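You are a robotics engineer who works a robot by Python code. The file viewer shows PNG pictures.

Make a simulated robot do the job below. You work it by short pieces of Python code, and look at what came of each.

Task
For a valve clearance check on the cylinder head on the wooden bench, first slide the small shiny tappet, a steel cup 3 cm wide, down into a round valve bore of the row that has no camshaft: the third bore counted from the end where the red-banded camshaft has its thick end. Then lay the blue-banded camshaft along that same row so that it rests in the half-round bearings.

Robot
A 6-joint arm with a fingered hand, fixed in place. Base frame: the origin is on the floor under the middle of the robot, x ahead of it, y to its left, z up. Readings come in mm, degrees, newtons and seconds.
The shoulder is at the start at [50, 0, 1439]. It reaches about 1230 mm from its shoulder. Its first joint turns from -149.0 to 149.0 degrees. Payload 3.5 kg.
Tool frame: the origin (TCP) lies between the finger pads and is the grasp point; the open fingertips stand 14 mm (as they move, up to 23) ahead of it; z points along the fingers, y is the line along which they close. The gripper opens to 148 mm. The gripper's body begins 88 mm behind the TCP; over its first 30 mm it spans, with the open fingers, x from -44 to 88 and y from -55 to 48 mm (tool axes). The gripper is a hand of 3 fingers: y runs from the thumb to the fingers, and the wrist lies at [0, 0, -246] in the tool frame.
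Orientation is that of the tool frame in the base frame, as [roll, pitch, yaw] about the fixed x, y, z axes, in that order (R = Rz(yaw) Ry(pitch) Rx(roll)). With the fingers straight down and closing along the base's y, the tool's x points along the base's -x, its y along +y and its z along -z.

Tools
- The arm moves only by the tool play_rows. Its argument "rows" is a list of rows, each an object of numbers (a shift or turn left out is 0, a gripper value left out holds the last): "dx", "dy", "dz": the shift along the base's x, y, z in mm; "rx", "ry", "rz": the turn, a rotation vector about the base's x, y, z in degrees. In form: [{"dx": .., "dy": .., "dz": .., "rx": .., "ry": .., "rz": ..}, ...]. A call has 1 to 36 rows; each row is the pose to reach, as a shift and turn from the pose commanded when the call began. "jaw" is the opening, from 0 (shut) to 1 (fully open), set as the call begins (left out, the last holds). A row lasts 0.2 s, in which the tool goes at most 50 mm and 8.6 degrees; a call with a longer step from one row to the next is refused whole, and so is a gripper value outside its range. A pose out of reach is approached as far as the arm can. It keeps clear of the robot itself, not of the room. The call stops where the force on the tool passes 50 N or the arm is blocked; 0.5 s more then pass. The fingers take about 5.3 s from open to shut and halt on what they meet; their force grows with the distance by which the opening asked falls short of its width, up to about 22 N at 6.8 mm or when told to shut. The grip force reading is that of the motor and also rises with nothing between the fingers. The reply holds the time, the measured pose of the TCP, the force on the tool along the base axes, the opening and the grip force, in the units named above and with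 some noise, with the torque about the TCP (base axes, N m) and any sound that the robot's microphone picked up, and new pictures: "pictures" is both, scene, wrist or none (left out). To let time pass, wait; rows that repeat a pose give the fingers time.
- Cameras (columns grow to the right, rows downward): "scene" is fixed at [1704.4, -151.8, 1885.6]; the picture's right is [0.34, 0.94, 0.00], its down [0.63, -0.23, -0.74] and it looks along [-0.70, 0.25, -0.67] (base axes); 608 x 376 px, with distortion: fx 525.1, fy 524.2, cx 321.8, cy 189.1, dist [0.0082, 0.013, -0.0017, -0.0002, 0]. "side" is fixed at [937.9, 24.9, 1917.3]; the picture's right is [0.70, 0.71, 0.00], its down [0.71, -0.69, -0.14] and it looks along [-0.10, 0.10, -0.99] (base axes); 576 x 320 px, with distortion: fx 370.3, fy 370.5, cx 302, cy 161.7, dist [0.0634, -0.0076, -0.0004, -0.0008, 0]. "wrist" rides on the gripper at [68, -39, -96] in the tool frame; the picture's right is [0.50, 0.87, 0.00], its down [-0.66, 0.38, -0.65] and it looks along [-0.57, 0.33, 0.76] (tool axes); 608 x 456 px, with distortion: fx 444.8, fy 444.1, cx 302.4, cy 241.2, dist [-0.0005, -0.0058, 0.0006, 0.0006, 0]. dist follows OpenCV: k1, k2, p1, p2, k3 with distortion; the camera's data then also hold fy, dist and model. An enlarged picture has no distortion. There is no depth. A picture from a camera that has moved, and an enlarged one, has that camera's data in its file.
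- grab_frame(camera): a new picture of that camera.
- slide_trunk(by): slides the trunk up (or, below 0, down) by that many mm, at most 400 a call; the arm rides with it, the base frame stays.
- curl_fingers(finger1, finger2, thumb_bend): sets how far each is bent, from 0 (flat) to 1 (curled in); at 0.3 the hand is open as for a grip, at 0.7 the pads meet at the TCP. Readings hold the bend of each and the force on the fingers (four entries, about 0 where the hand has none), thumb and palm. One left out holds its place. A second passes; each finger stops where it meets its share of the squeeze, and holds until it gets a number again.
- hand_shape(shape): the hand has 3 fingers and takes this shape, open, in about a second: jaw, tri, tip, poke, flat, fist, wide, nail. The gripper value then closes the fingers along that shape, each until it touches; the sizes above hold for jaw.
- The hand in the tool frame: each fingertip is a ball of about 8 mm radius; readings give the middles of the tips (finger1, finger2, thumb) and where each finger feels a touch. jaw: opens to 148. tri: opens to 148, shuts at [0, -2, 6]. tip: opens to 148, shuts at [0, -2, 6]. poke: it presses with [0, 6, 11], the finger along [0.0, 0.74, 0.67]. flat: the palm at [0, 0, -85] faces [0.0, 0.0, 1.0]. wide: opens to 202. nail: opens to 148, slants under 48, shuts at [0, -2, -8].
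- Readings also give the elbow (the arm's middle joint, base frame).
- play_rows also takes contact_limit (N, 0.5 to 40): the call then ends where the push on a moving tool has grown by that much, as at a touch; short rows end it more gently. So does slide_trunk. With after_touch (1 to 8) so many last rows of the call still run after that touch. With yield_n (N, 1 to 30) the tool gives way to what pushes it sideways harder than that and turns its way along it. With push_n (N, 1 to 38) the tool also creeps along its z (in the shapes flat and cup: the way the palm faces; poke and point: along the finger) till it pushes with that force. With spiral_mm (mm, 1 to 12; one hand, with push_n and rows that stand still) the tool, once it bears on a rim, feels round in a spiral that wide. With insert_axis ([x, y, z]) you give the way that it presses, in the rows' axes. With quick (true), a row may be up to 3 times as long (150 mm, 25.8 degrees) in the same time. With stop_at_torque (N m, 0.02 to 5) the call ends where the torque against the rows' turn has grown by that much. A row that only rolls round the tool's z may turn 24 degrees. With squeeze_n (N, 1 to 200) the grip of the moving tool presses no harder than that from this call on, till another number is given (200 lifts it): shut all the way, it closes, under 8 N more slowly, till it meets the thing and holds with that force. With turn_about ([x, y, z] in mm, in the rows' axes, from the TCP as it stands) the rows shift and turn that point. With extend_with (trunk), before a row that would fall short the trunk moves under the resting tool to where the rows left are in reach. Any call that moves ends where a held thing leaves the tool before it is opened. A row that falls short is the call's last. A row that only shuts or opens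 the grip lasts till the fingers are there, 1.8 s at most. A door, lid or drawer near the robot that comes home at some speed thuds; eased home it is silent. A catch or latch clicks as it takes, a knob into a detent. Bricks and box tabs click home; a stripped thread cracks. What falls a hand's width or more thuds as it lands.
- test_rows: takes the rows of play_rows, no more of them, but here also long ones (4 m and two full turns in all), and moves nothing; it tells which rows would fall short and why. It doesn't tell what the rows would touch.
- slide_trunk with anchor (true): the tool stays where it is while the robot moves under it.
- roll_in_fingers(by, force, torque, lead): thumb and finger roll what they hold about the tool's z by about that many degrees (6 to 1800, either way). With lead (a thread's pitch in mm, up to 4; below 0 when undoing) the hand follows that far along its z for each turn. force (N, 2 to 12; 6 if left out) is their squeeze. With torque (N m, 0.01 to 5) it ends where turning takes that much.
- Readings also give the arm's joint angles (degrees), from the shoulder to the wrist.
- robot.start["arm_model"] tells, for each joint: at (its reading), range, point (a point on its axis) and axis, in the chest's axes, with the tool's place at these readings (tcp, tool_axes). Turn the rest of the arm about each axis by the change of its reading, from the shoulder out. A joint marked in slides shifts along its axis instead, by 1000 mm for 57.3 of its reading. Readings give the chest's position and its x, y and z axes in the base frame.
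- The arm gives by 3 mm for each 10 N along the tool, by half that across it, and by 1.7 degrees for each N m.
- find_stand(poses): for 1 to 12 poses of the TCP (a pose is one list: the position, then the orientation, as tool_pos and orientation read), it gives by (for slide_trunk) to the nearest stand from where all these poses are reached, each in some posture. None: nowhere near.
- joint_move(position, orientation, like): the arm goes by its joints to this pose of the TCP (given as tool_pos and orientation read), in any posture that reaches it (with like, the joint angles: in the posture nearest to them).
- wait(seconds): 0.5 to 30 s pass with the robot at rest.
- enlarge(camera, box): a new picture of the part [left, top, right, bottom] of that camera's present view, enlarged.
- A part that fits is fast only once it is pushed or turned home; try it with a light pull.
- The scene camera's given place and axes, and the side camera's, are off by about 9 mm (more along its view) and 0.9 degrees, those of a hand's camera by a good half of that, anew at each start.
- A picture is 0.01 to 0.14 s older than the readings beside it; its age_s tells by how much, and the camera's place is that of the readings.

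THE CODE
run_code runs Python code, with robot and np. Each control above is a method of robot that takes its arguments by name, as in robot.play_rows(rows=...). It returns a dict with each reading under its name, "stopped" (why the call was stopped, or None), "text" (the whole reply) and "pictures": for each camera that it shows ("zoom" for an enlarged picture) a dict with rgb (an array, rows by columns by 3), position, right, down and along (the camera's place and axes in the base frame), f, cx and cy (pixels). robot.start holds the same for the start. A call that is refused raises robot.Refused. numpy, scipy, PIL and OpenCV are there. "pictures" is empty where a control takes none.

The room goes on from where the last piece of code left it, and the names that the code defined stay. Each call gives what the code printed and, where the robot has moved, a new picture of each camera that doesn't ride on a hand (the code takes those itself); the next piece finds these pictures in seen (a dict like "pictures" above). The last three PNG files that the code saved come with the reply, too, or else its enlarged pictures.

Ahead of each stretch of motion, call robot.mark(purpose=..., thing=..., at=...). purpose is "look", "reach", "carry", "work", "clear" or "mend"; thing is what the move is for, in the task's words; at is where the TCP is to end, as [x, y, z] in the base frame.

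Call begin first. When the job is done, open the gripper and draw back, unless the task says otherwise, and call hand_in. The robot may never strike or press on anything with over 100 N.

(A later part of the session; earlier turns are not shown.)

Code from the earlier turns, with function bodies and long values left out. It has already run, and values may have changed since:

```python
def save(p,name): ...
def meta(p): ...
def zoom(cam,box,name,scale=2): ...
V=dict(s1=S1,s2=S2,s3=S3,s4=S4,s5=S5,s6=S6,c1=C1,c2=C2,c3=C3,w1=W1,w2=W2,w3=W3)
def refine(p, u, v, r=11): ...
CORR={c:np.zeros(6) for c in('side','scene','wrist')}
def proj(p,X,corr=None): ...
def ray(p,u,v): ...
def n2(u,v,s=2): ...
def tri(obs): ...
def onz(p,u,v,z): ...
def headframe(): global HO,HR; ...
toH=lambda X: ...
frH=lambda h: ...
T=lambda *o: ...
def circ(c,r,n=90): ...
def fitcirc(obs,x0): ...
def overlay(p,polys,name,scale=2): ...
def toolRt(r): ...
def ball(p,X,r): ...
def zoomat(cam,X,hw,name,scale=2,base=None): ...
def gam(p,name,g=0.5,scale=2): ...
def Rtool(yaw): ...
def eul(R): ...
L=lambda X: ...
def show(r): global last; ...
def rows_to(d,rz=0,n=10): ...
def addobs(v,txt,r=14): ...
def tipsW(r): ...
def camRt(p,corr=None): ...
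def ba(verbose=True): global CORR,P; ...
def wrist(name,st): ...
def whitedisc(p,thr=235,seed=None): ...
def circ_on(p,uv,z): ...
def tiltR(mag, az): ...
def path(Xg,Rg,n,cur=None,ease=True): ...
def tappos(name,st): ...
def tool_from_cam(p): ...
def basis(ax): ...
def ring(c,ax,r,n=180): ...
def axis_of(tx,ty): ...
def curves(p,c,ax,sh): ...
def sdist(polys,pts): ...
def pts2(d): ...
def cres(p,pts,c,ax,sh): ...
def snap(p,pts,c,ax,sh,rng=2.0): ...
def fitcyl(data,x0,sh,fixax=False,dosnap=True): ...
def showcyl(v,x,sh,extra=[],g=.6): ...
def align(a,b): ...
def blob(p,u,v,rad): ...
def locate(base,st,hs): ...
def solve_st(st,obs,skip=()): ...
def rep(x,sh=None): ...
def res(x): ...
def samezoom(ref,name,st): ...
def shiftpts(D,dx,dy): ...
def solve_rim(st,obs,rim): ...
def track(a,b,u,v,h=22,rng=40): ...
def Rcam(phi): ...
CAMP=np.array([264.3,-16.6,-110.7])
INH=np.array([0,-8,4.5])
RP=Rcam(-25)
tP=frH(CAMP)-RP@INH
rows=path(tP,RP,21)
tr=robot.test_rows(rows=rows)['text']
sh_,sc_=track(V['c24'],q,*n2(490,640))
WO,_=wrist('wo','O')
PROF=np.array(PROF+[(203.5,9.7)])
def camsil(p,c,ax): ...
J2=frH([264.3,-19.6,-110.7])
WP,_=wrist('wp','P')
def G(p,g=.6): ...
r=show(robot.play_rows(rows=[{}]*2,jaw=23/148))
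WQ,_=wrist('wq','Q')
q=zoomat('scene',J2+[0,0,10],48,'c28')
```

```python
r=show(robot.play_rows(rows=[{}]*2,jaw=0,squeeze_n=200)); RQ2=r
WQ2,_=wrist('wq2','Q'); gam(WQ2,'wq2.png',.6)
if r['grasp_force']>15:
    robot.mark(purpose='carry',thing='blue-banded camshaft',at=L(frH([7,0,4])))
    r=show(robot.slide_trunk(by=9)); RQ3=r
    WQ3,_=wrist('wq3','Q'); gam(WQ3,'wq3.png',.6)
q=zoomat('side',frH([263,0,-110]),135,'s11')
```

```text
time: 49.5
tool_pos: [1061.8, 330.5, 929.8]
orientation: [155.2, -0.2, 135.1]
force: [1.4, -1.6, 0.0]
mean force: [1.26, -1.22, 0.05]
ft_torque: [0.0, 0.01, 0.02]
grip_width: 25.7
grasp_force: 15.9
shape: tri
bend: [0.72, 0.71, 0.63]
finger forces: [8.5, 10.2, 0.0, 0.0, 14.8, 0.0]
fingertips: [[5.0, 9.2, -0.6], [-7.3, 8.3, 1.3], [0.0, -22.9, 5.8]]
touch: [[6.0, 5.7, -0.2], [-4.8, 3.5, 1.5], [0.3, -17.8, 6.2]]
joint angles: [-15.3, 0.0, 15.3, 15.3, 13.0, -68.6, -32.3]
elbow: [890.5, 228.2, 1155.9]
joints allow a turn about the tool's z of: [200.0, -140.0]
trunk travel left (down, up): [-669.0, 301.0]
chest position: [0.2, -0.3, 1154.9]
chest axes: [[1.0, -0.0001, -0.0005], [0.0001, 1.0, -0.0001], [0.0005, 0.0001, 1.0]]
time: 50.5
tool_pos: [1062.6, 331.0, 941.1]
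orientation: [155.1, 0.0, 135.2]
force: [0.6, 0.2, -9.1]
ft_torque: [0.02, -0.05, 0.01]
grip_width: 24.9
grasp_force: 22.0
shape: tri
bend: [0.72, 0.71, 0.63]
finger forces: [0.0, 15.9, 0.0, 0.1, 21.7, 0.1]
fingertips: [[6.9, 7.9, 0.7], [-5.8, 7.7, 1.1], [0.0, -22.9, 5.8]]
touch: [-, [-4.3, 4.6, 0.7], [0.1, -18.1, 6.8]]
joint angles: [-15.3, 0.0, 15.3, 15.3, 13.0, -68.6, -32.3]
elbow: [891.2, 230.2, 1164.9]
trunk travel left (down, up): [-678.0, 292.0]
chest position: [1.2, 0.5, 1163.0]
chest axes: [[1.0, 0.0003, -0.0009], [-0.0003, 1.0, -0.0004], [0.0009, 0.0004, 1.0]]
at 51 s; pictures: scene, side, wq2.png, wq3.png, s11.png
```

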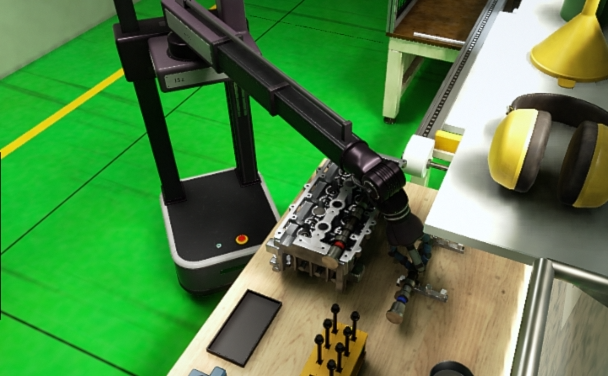

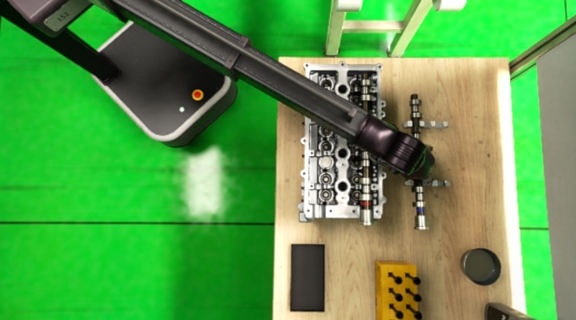

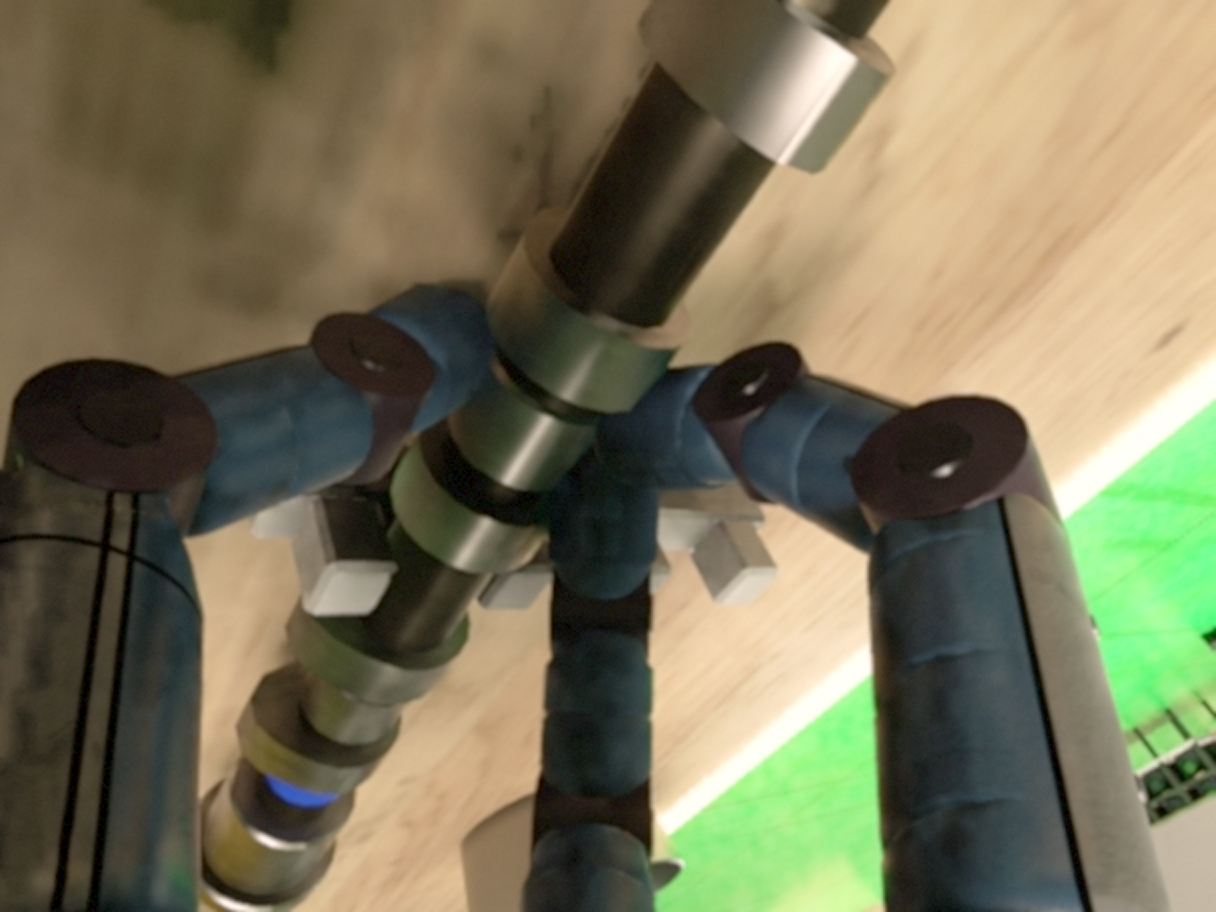

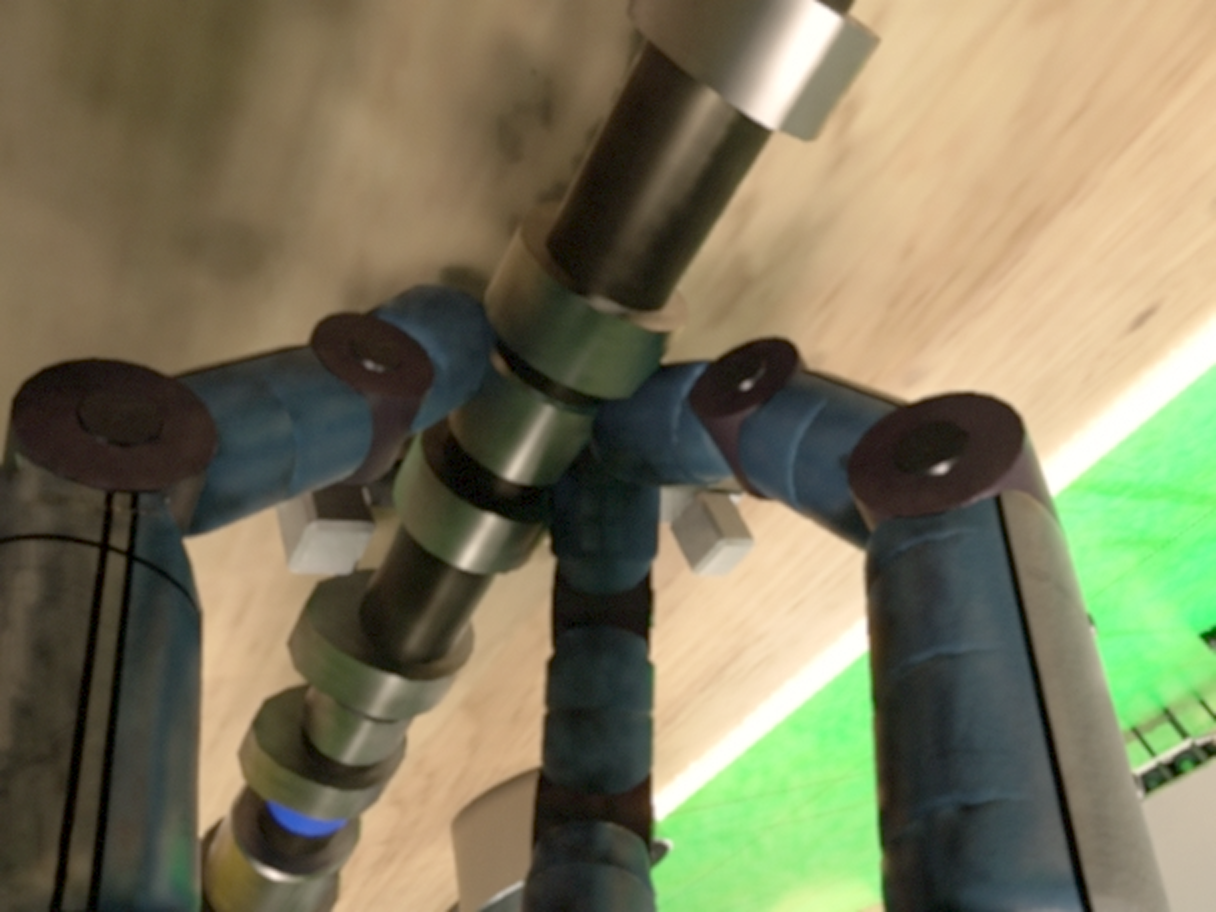

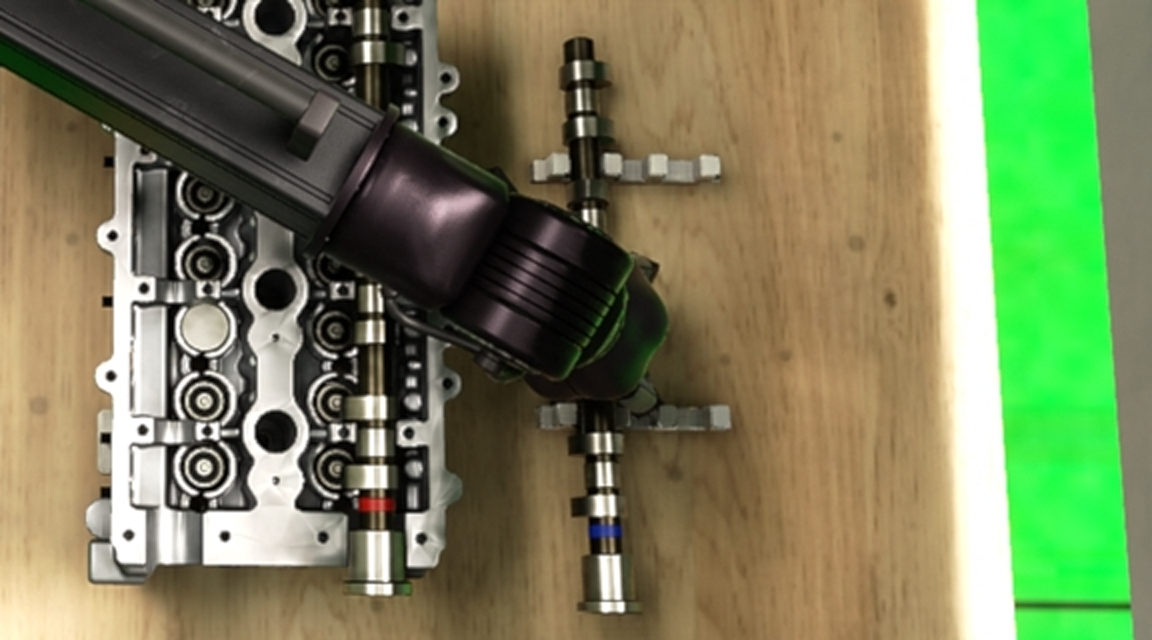

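```python
q=zoomat('side',frH([264,110,-110]),48,'s12'); gam(q,'s12.png',.7)
q=zoomat('scene',J2+[20,-20,0],48,'c29'); gam(q,'c29.png',.55)
print(np.linalg.norm(onz(V['s12'],288,160,J2[2])-onz(V['s12'],288,210,J2[2]))/100,'mm per px')
```

```text
0.23240040963719255 mm per px
at 51 s; pictures: s12.png, c29.png
```

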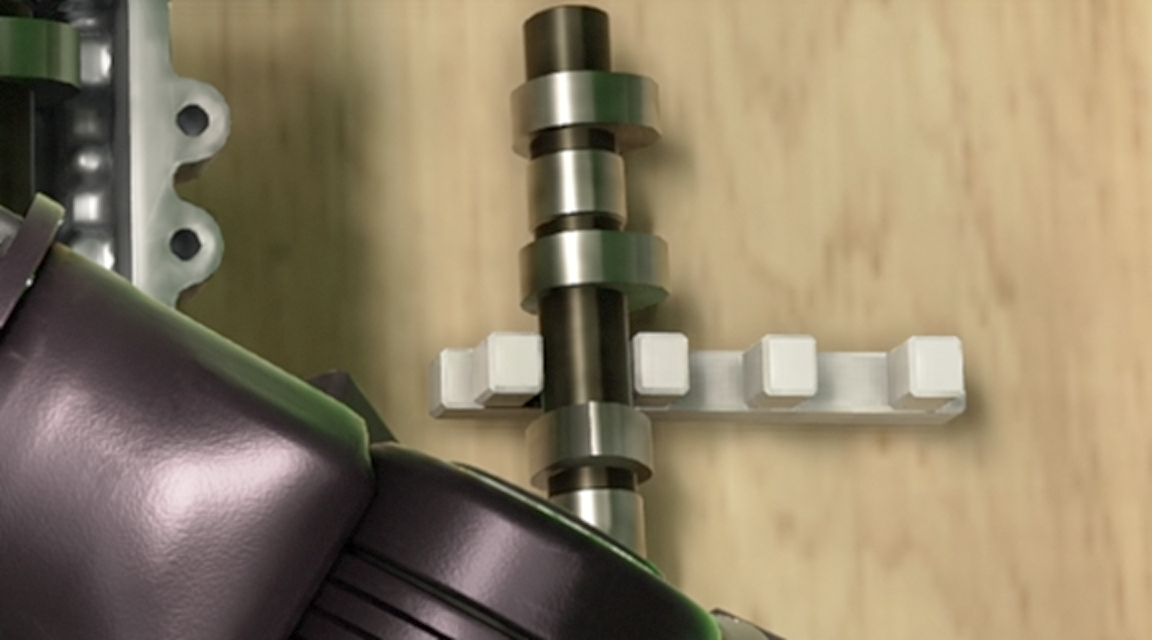

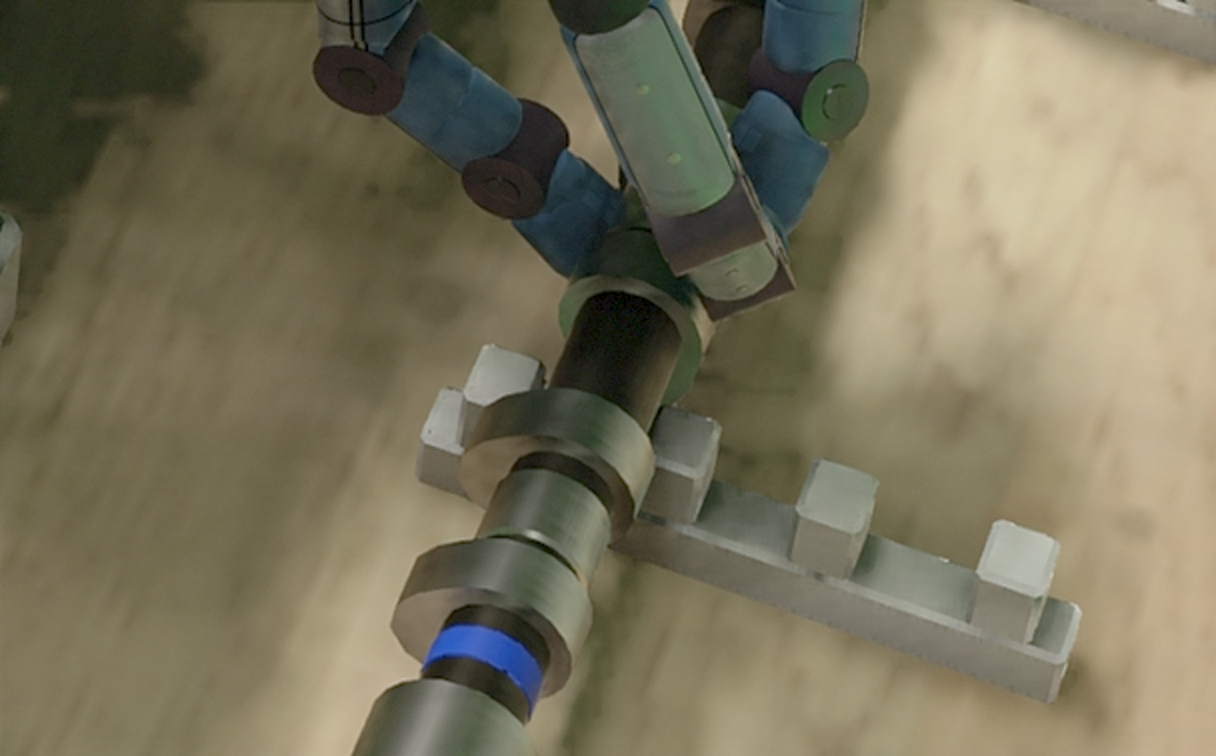

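```python
d=HR@np.array([-0.5,4.2,0])
robot.mark(purpose='mend',thing='blue-banded camshaft',at=L(frH([262,-12,-106])))
r=show(robot.play_rows(rows=rows_to(d,0,3)))
r=show(robot.slide_trunk(by=-9)); RR=r
WR,_=wrist('wr','R'); CORR['R']=np.zeros(6); gam(WR,'wr.png',.6)
q=zoomat('side',frH([264,110,-110]),48,'s13'); gam(q,'s13.png',.7)
q=zoomat('side',frH([264,-115,-110]),54,'s14'); gam(q,'s14.png',.7)
```

```text
time: 51.5
tool_pos: [1059.3, 333.5, 939.7]
orientation: [155.1, 0.1, 135.1]
force: [-0.1, -0.5, -9.8]
ft_torque: [0.04, -0.08, 0.0]
grip_width: 24.9
grasp_force: 22.5
shape: tri
bend: [0.72, 0.71, 0.63]
finger forces: [0.0, 16.1, 0.0, 0.1, 21.8, 0.0]
fingertips: [[6.9, 7.9, 0.7], [-5.8, 7.7, 1.1], [0.0, -22.9, 5.8]]
touch: [-, [-3.5, 5.5, 1.2], [-0.2, -18.0, 5.8]]
joint angles: [-15.5, 0.0, 15.2, 15.2, 12.9, -68.5, -32.1]
elbow: [889.1, 231.2, 1164.5]
joints allow a turn about the tool's z of: [200.0, -140.0]
trunk travel left (down, up): [-678.0, 292.0]
chest position: [1.2, 0.5, 1163.0]
chest axes: [[1.0, -0.0001, -0.0009], [0.0001, 1.0, -0.0004], [0.0009, 0.0004, 1.0]]
time: 52.3
tool_pos: [1057.6, 333.2, 932.2]
orientation: [154.9, -0.1, 135.1]
force: [-0.2, 0.0, -9.0]
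ft_torque: [0.09, 0.0, -0.04]
grip_width: 24.5
grasp_force: 21.4
shape: tri
bend: [0.72, 0.71, 0.63]
finger forces: [0.0, 15.6, 0.1, 0.1, 21.8, 0.0]
fingertips: [[5.1, 8.0, -0.1], [-5.8, 7.7, 1.1], [0.0, -22.9, 5.8]]
touch: [-, [-4.2, 4.6, 1.3], [0.3, -18.4, 6.0]]
joint angles: [-15.5, 0.0, 15.2, 15.2, 13.1, -68.4, -32.1]
elbow: [886.0, 233.6, 1159.2]
trunk travel left (down, up): [-669.0, 301.0]
chest position: [2.1, 0.1, 1156.6]
chest axes: [[1.0, 0.0, -0.0009], [0.0, 1.0, -0.0003], [0.0009, 0.0003, 1.0]]
at 52 s; pictures: scene, side, wr.png, s13.png, s14.png
```

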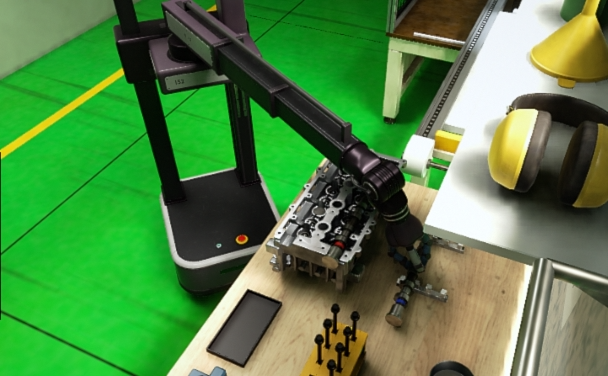

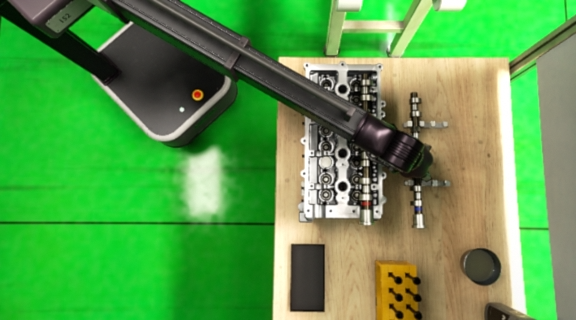

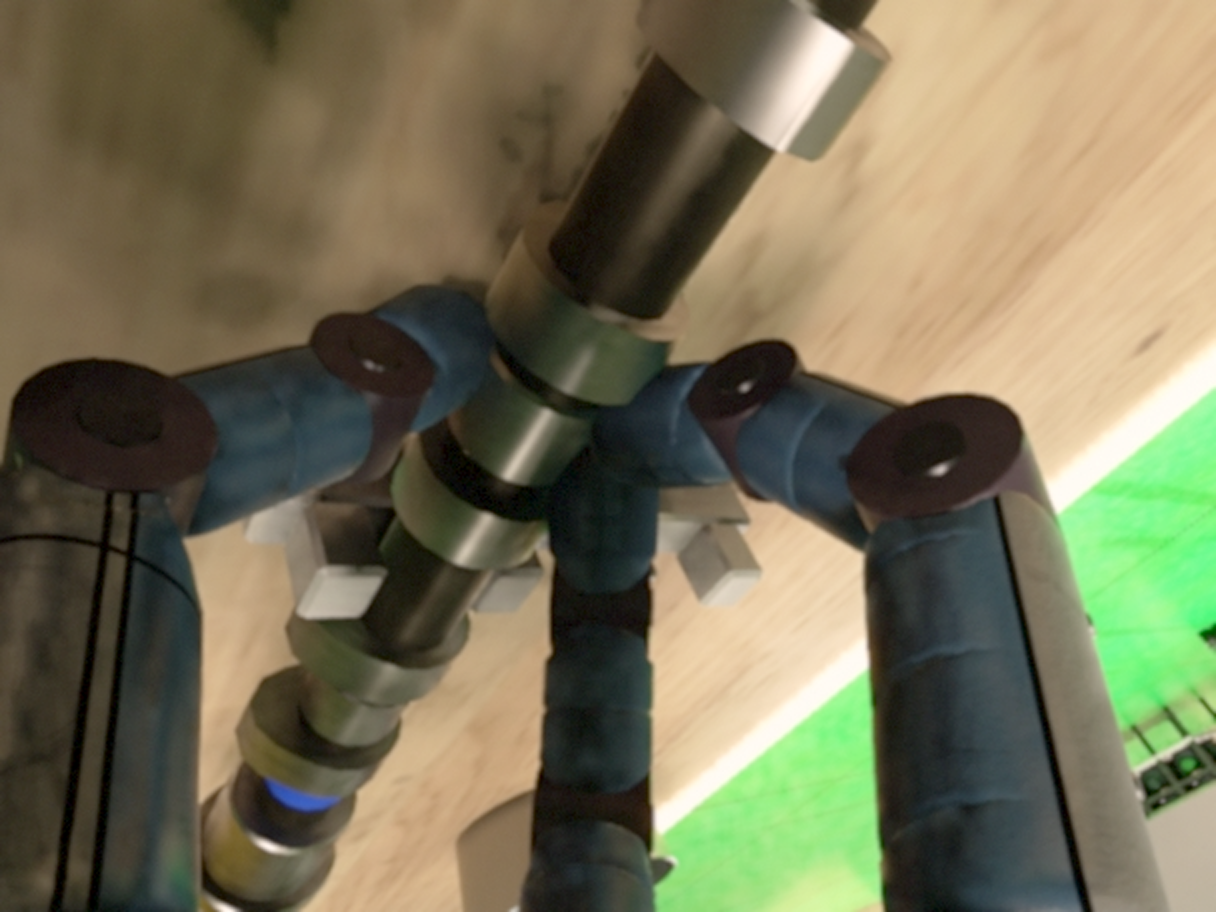

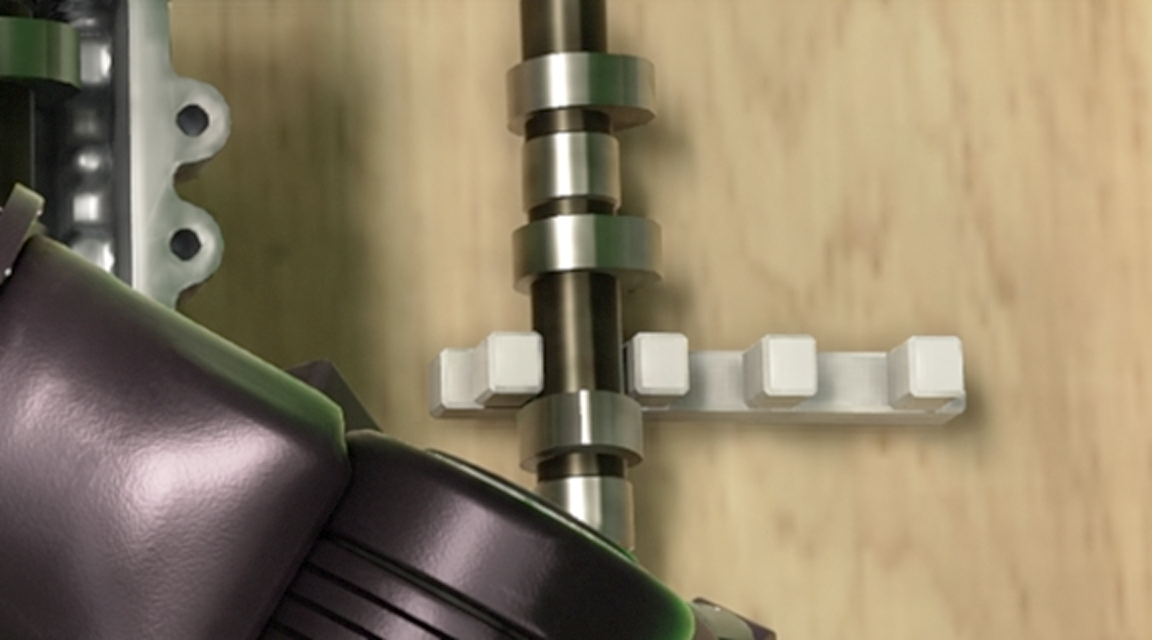

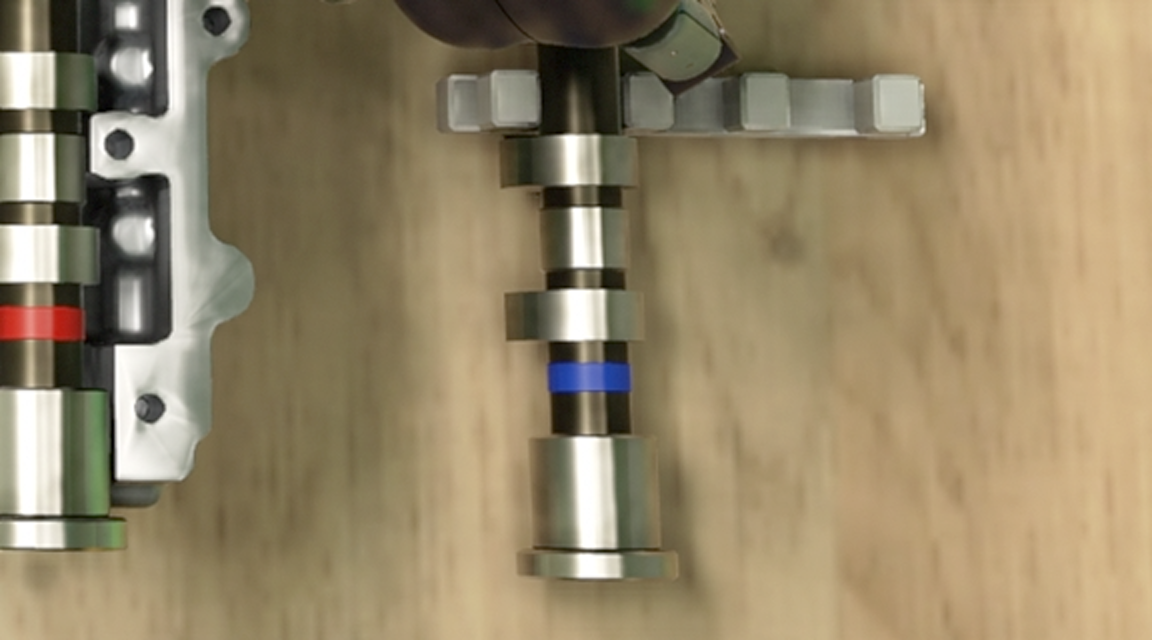

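```python
bend=lambda r:0.3+0.4*(82-r)/74
robot.mark(purpose='reach',thing='blue-banded camshaft',at=L(frH([259.5,-12,-107.3])))
r=show(robot.curl_fingers(finger1=bend(37.5),finger2=bend(39),thumb_bend=bend(24))); RS=r
WS,_=wrist('ws','S'); CORR['S']=np.zeros(6); camRt(WS)
q=zoomat('side',frH([264,-115,-110]),54,'s15'); gam(q,'s15.png',.7)
J2=frH([264.3,-14.6,-110.7])
overlay(G(WS),camsil(WS,J2,HR[:,1]),'ws.png'); print(tool_from_cam(WS)[1])
q=zoomat('scene',J2+[0,0,10],48,'c30'); overlay(G(q,.5),camsil(q,J2,HR[:,1])+[ball(q,x,8) for x in tipsW(r)],'c30.png')
print(toH(tipsW(r))-toH(J2))
```

```text
time: 53.6
tool_pos: [1057.0, 332.2, 932.4]
orientation: [155.2, 0.1, 135.2]
force: [0.1, 0.0, -1.2]
mean force: [0.8, 0.04, -1.59]
ft_torque: [0.02, 0.01, 0.05]
grip_width: 43.8
grasp_force: 0.1
shape: fingers
bend: [0.52, 0.55, 0.6]
finger forces: [0.1, 0.0, 0.0, 0.1, 0.1, 0.0]
fingertips: [[35.9, 20.5, 6.8], [-31.2, 21.4, 1.5], [-0.1, -26.8, 7.1]]
joint angles: [-15.5, 0.0, 15.2, 15.2, 12.9, -68.6, -32.1]
elbow: [887.2, 231.4, 1156.1]
trunk travel left (down, up): [-669.0, 301.0]
chest position: [-0.2, -0.2, 1155.8]
chest axes: [[1.0, 0.0001, 0.0], [-0.0001, 1.0, -0.0001], [0.0, 0.0001, 1.0]]
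[1056.53  330.88  931.94]
[[ 25.38  38.35  11.36]
 [ 24.27 -28.75  16.67]
 [-17.27   2.12  -8.69]]
at 54 s; pictures: scene, side, s15.png, ws.png, c30.png
```

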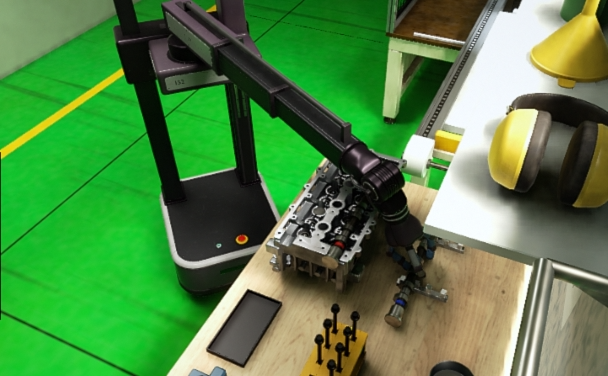

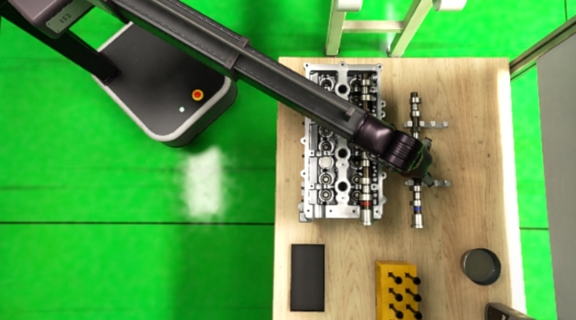

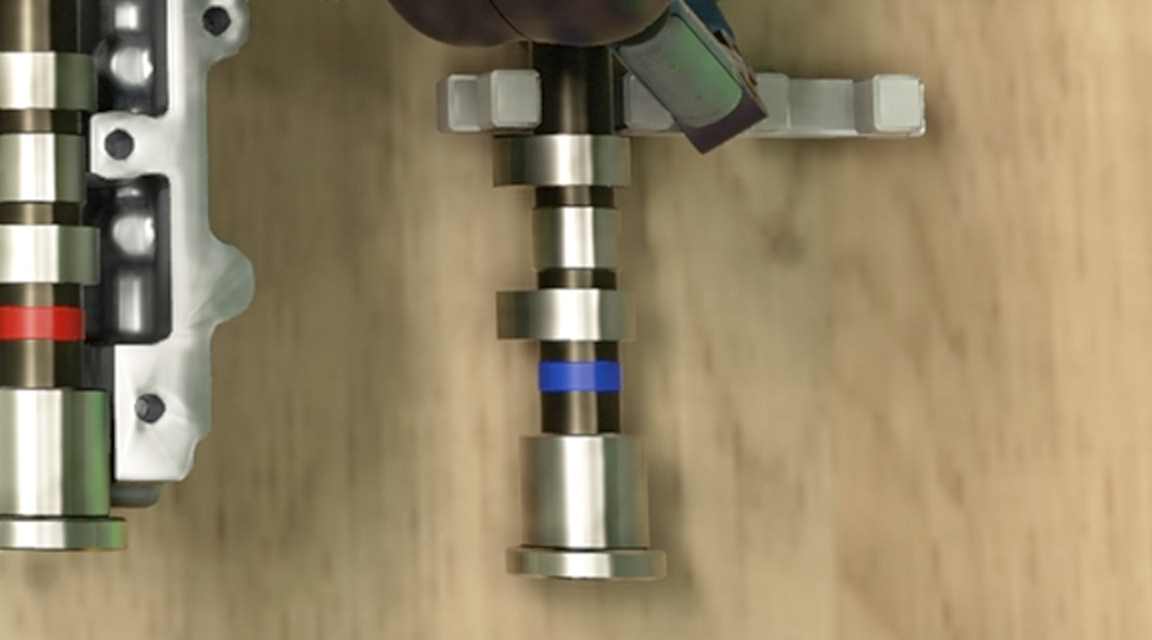

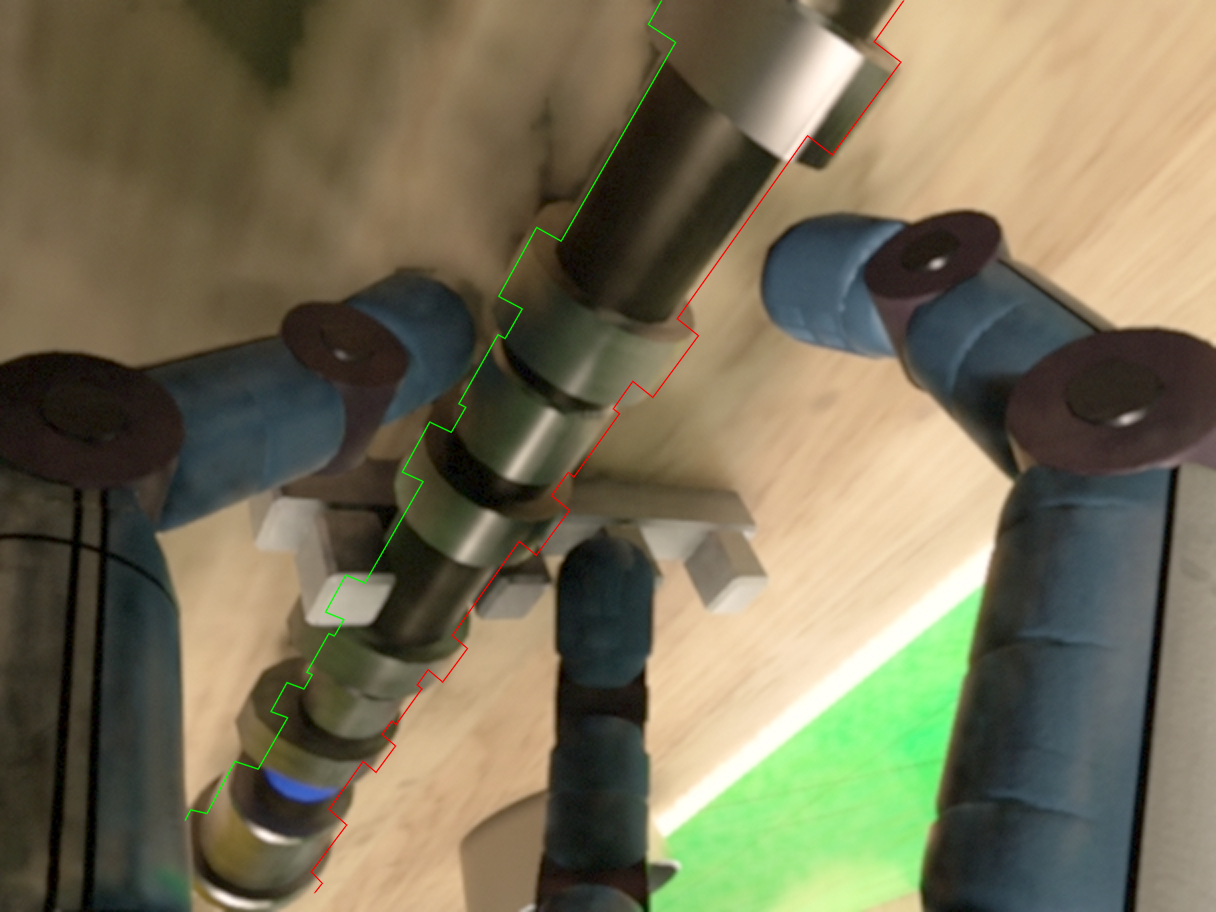

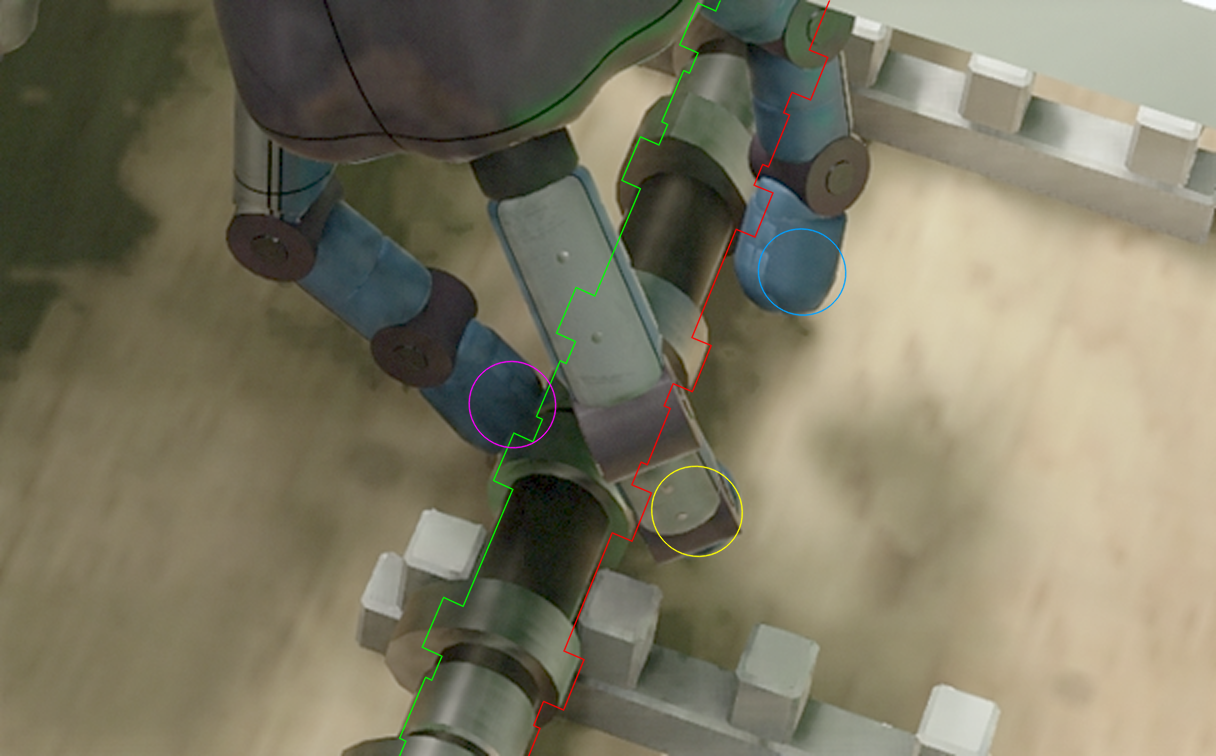

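```python
d=HR@np.array([-7.4,-1.0,0])
r=show(robot.play_rows(rows=rows_to(d,0,3)))
WS2,_=wrist('ws2','S'); camRt(WS2); overlay(G(WS2),camsil(WS2,J2,HR[:,1]),'ws2.png'); Rc,tc=tool_from_cam(WS2); print('J2 in tool',Rc.T@(J2-tc))
q=zoomat('scene',J2+[0,0,10],48,'c31'); overlay(G(q,.5),camsil(q,J2,HR[:,1])+[ball(q,x,8) for x in tipsW(r)],'c31.png')
print(toH(tipsW(r))-toH(J2))
```

```text
time: 54.9
tool_pos: [1051.6, 327.9, 932.8]
orientation: [155.1, 0.1, 135.3]
force: [-0.9, 2.3, 2.3]
ft_torque: [-0.04, -0.12, 0.03]
grip_width: 40.1
grasp_force: 1.5
shape: fingers
bend: [0.54, 0.54, 0.61]
finger forces: [0.1, 2.8, 0.0, 0.1, 0.1, 0.1]
fingertips: [[33.1, 18.3, 6.4], [-33.0, 17.9, 5.5], [-0.2, -24.8, 6.0]]
touch: [-, [-40.0, 16.4, 10.8], -]
joint angles: [-15.2, 0.0, 15.0, 15.0, 13.1, -68.5, -32.5]
elbow: [883.3, 226.0, 1153.5]
joints allow a turn about the tool's z of: [200.0, -140.0]
trunk travel left (down, up): [-669.0, 301.0]
chest position: [-0.5, -0.1, 1155.9]
chest axes: [[1.0, 0.0003, 0.0003], [-0.0003, 1.0, -0.0002], [-0.0003, 0.0002, 1.0]]
J2 in tool [-0.7  -2.79  9.96]
[[ 16.3   36.34  11.24]
 [ 15.97 -29.76  12.  ]
 [-22.75   2.77  -6.49]]
at 55 s; pictures: scene, side, ws2.png, c31.png
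```

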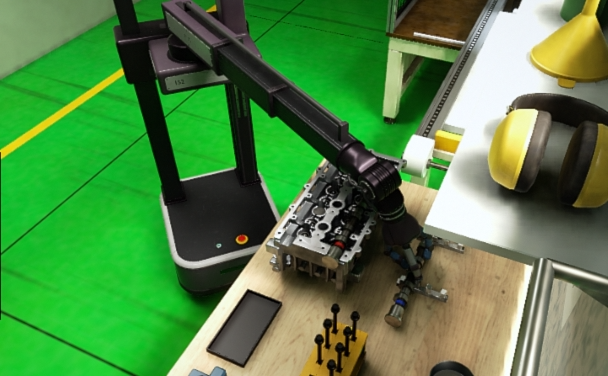

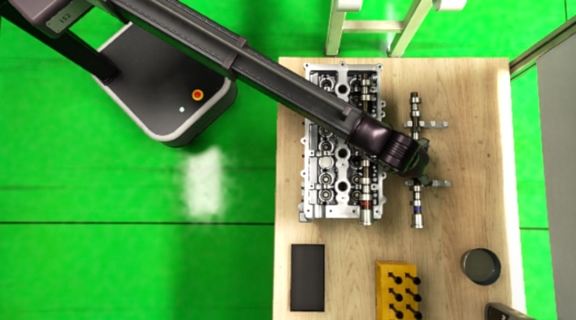

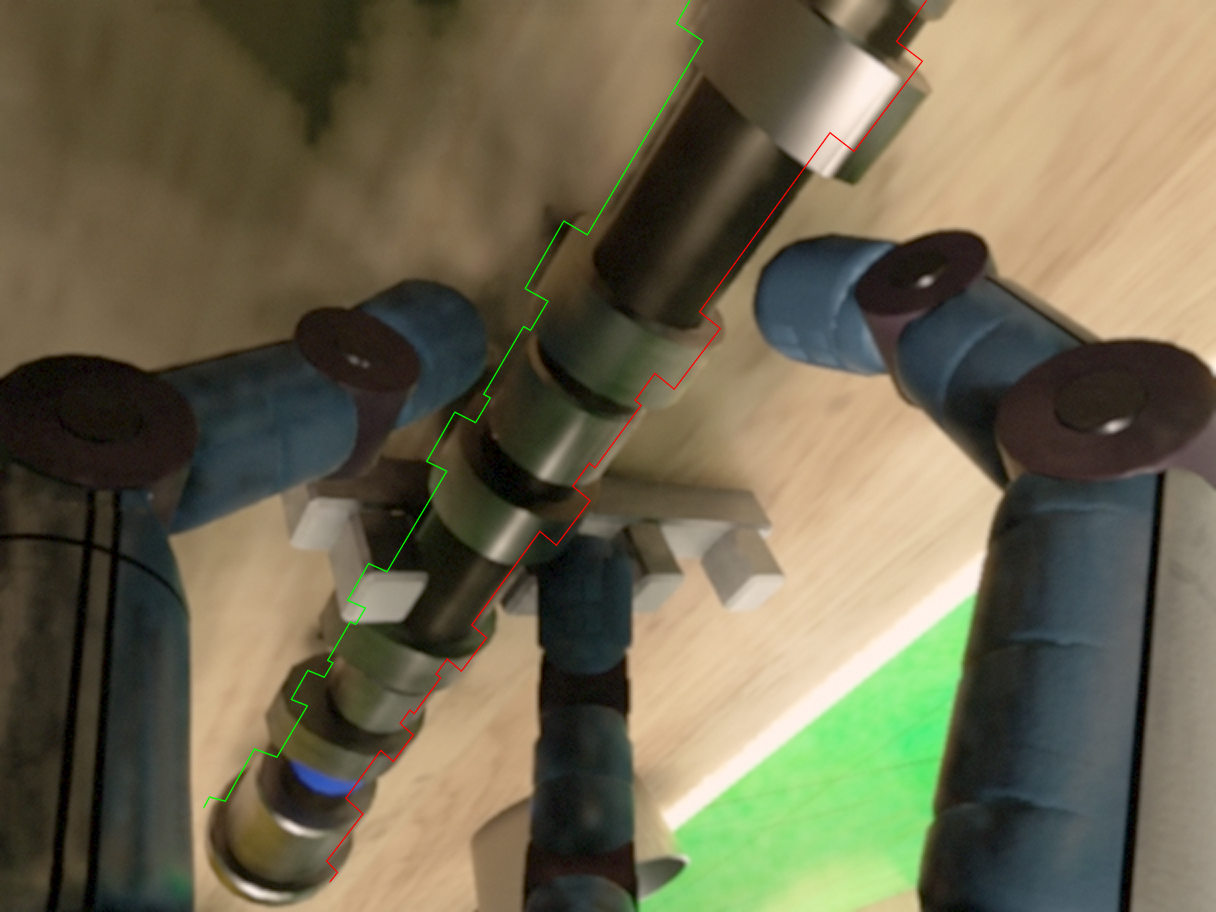

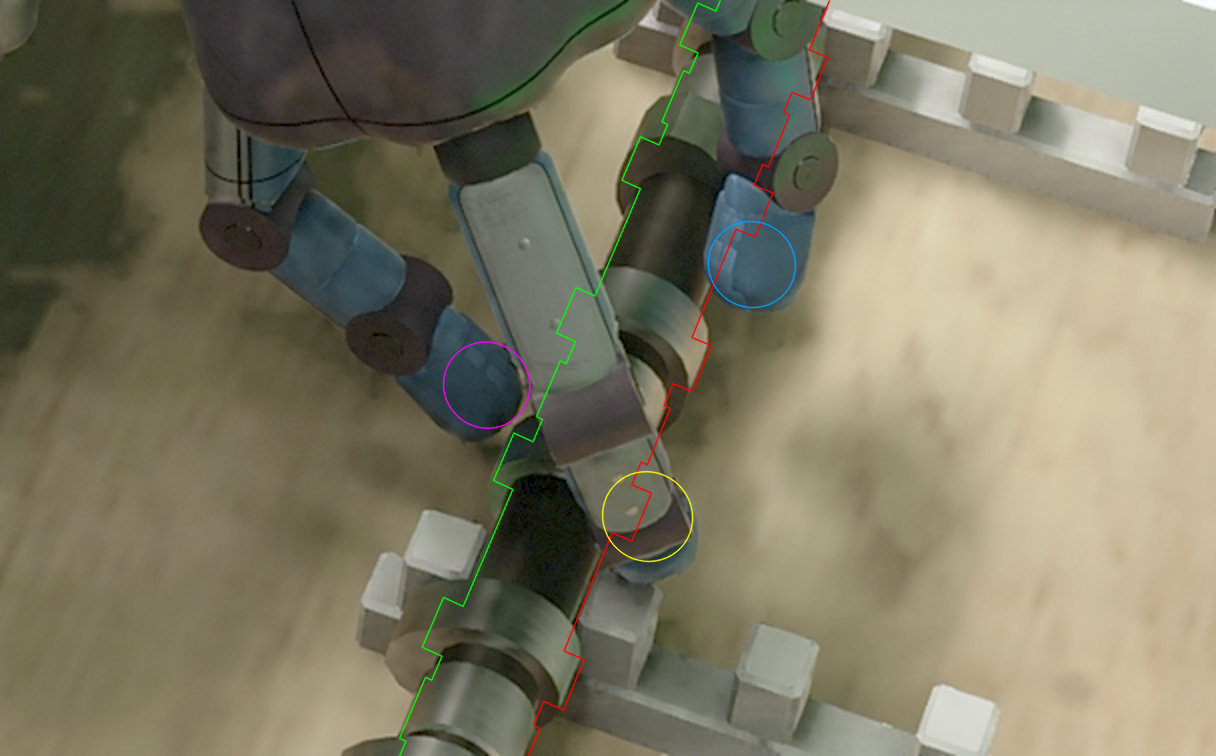

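```python
r=show(robot.curl_fingers(finger1=bend(34),finger2=bend(35.5),thumb_bend=bend(20)))
r=show(robot.slide_trunk(by=-4.5,contact_limit=12))
print(toH(tipsW(r))-toH(J2))
WS3,_=wrist('ws3','S'); gam(WS3,'ws3.png',.6)
q=zoomat('scene',J2+[0,0,10],48,'c32'); gam(q,'c32.png',.5)
```

```text
time: 56.8
tool_pos: [1053.5, 327.1, 932.1]
orientation: [155.1, 0.1, 135.1]
force: [0.4, -1.0, 0.0]
mean force: [0.16, 0.35, 0.4]
ft_torque: [0.03, 0.02, 0.04]
grip_width: 35.0
grasp_force: 0.0
shape: fingers
bend: [0.55, 0.55, 0.63]
finger forces: [0.0, 0.1, 0.0, 0.0, 0.1, 0.0]
fingertips: [[31.7, 17.9, 6.4], [-31.0, 18.2, 6.2], [-0.2, -21.5, 6.5]]
joint angles: [-15.2, 0.0, 15.0, 15.0, 13.1, -68.6, -32.4]
elbow: [883.3, 226.0, 1153.5]
trunk travel left (down, up): [-669.0, 301.0]
chest position: [-0.2, -0.2, 1155.8]
chest axes: [[1.0, 0.0001, 0.0], [-0.0001, 1.0, -0.0001], [0.0, 0.0001, 1.0]]
time: 58.0
tool_pos: [1053.3, 327.9, 929.4]
orientation: [154.9, 0.1, 135.1]
force: [-2.2, 1.3, 4.5]
ft_torque: [-0.03, -0.15, 0.05]
grip_width: 35.0
grasp_force: 1.9
shape: fingers
bend: [0.55, 0.55, 0.63]
finger forces: [0.0, 5.3, 0.0, 0.1, 0.0, 0.0]
fingertips: [[31.7, 17.9, 6.4], [-31.0, 18.2, 6.2], [-0.2, -21.5, 6.5]]
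touch: [-, [-36.7, 17.2, 7.8], -]
joint angles: [-15.2, 0.0, 15.0, 15.0, 13.0, -68.4, -32.5]
elbow: [883.4, 226.5, 1149.4]
trunk travel left (down, up): [-665.0, 305.0]
chest position: [-1.2, 0.2, 1150.7]
chest axes: [[1.0, 0.0003, 0.0005], [-0.0003, 1.0, -0.0001], [-0.0005, 0.0001, 1.0]]
[[ 17.26  33.67   7.74]
 [ 17.61 -29.03   8.16]
 [-18.29   1.65  -9.01]]
at 58 s; pictures: scene, side, ws3.png, c32.png
```

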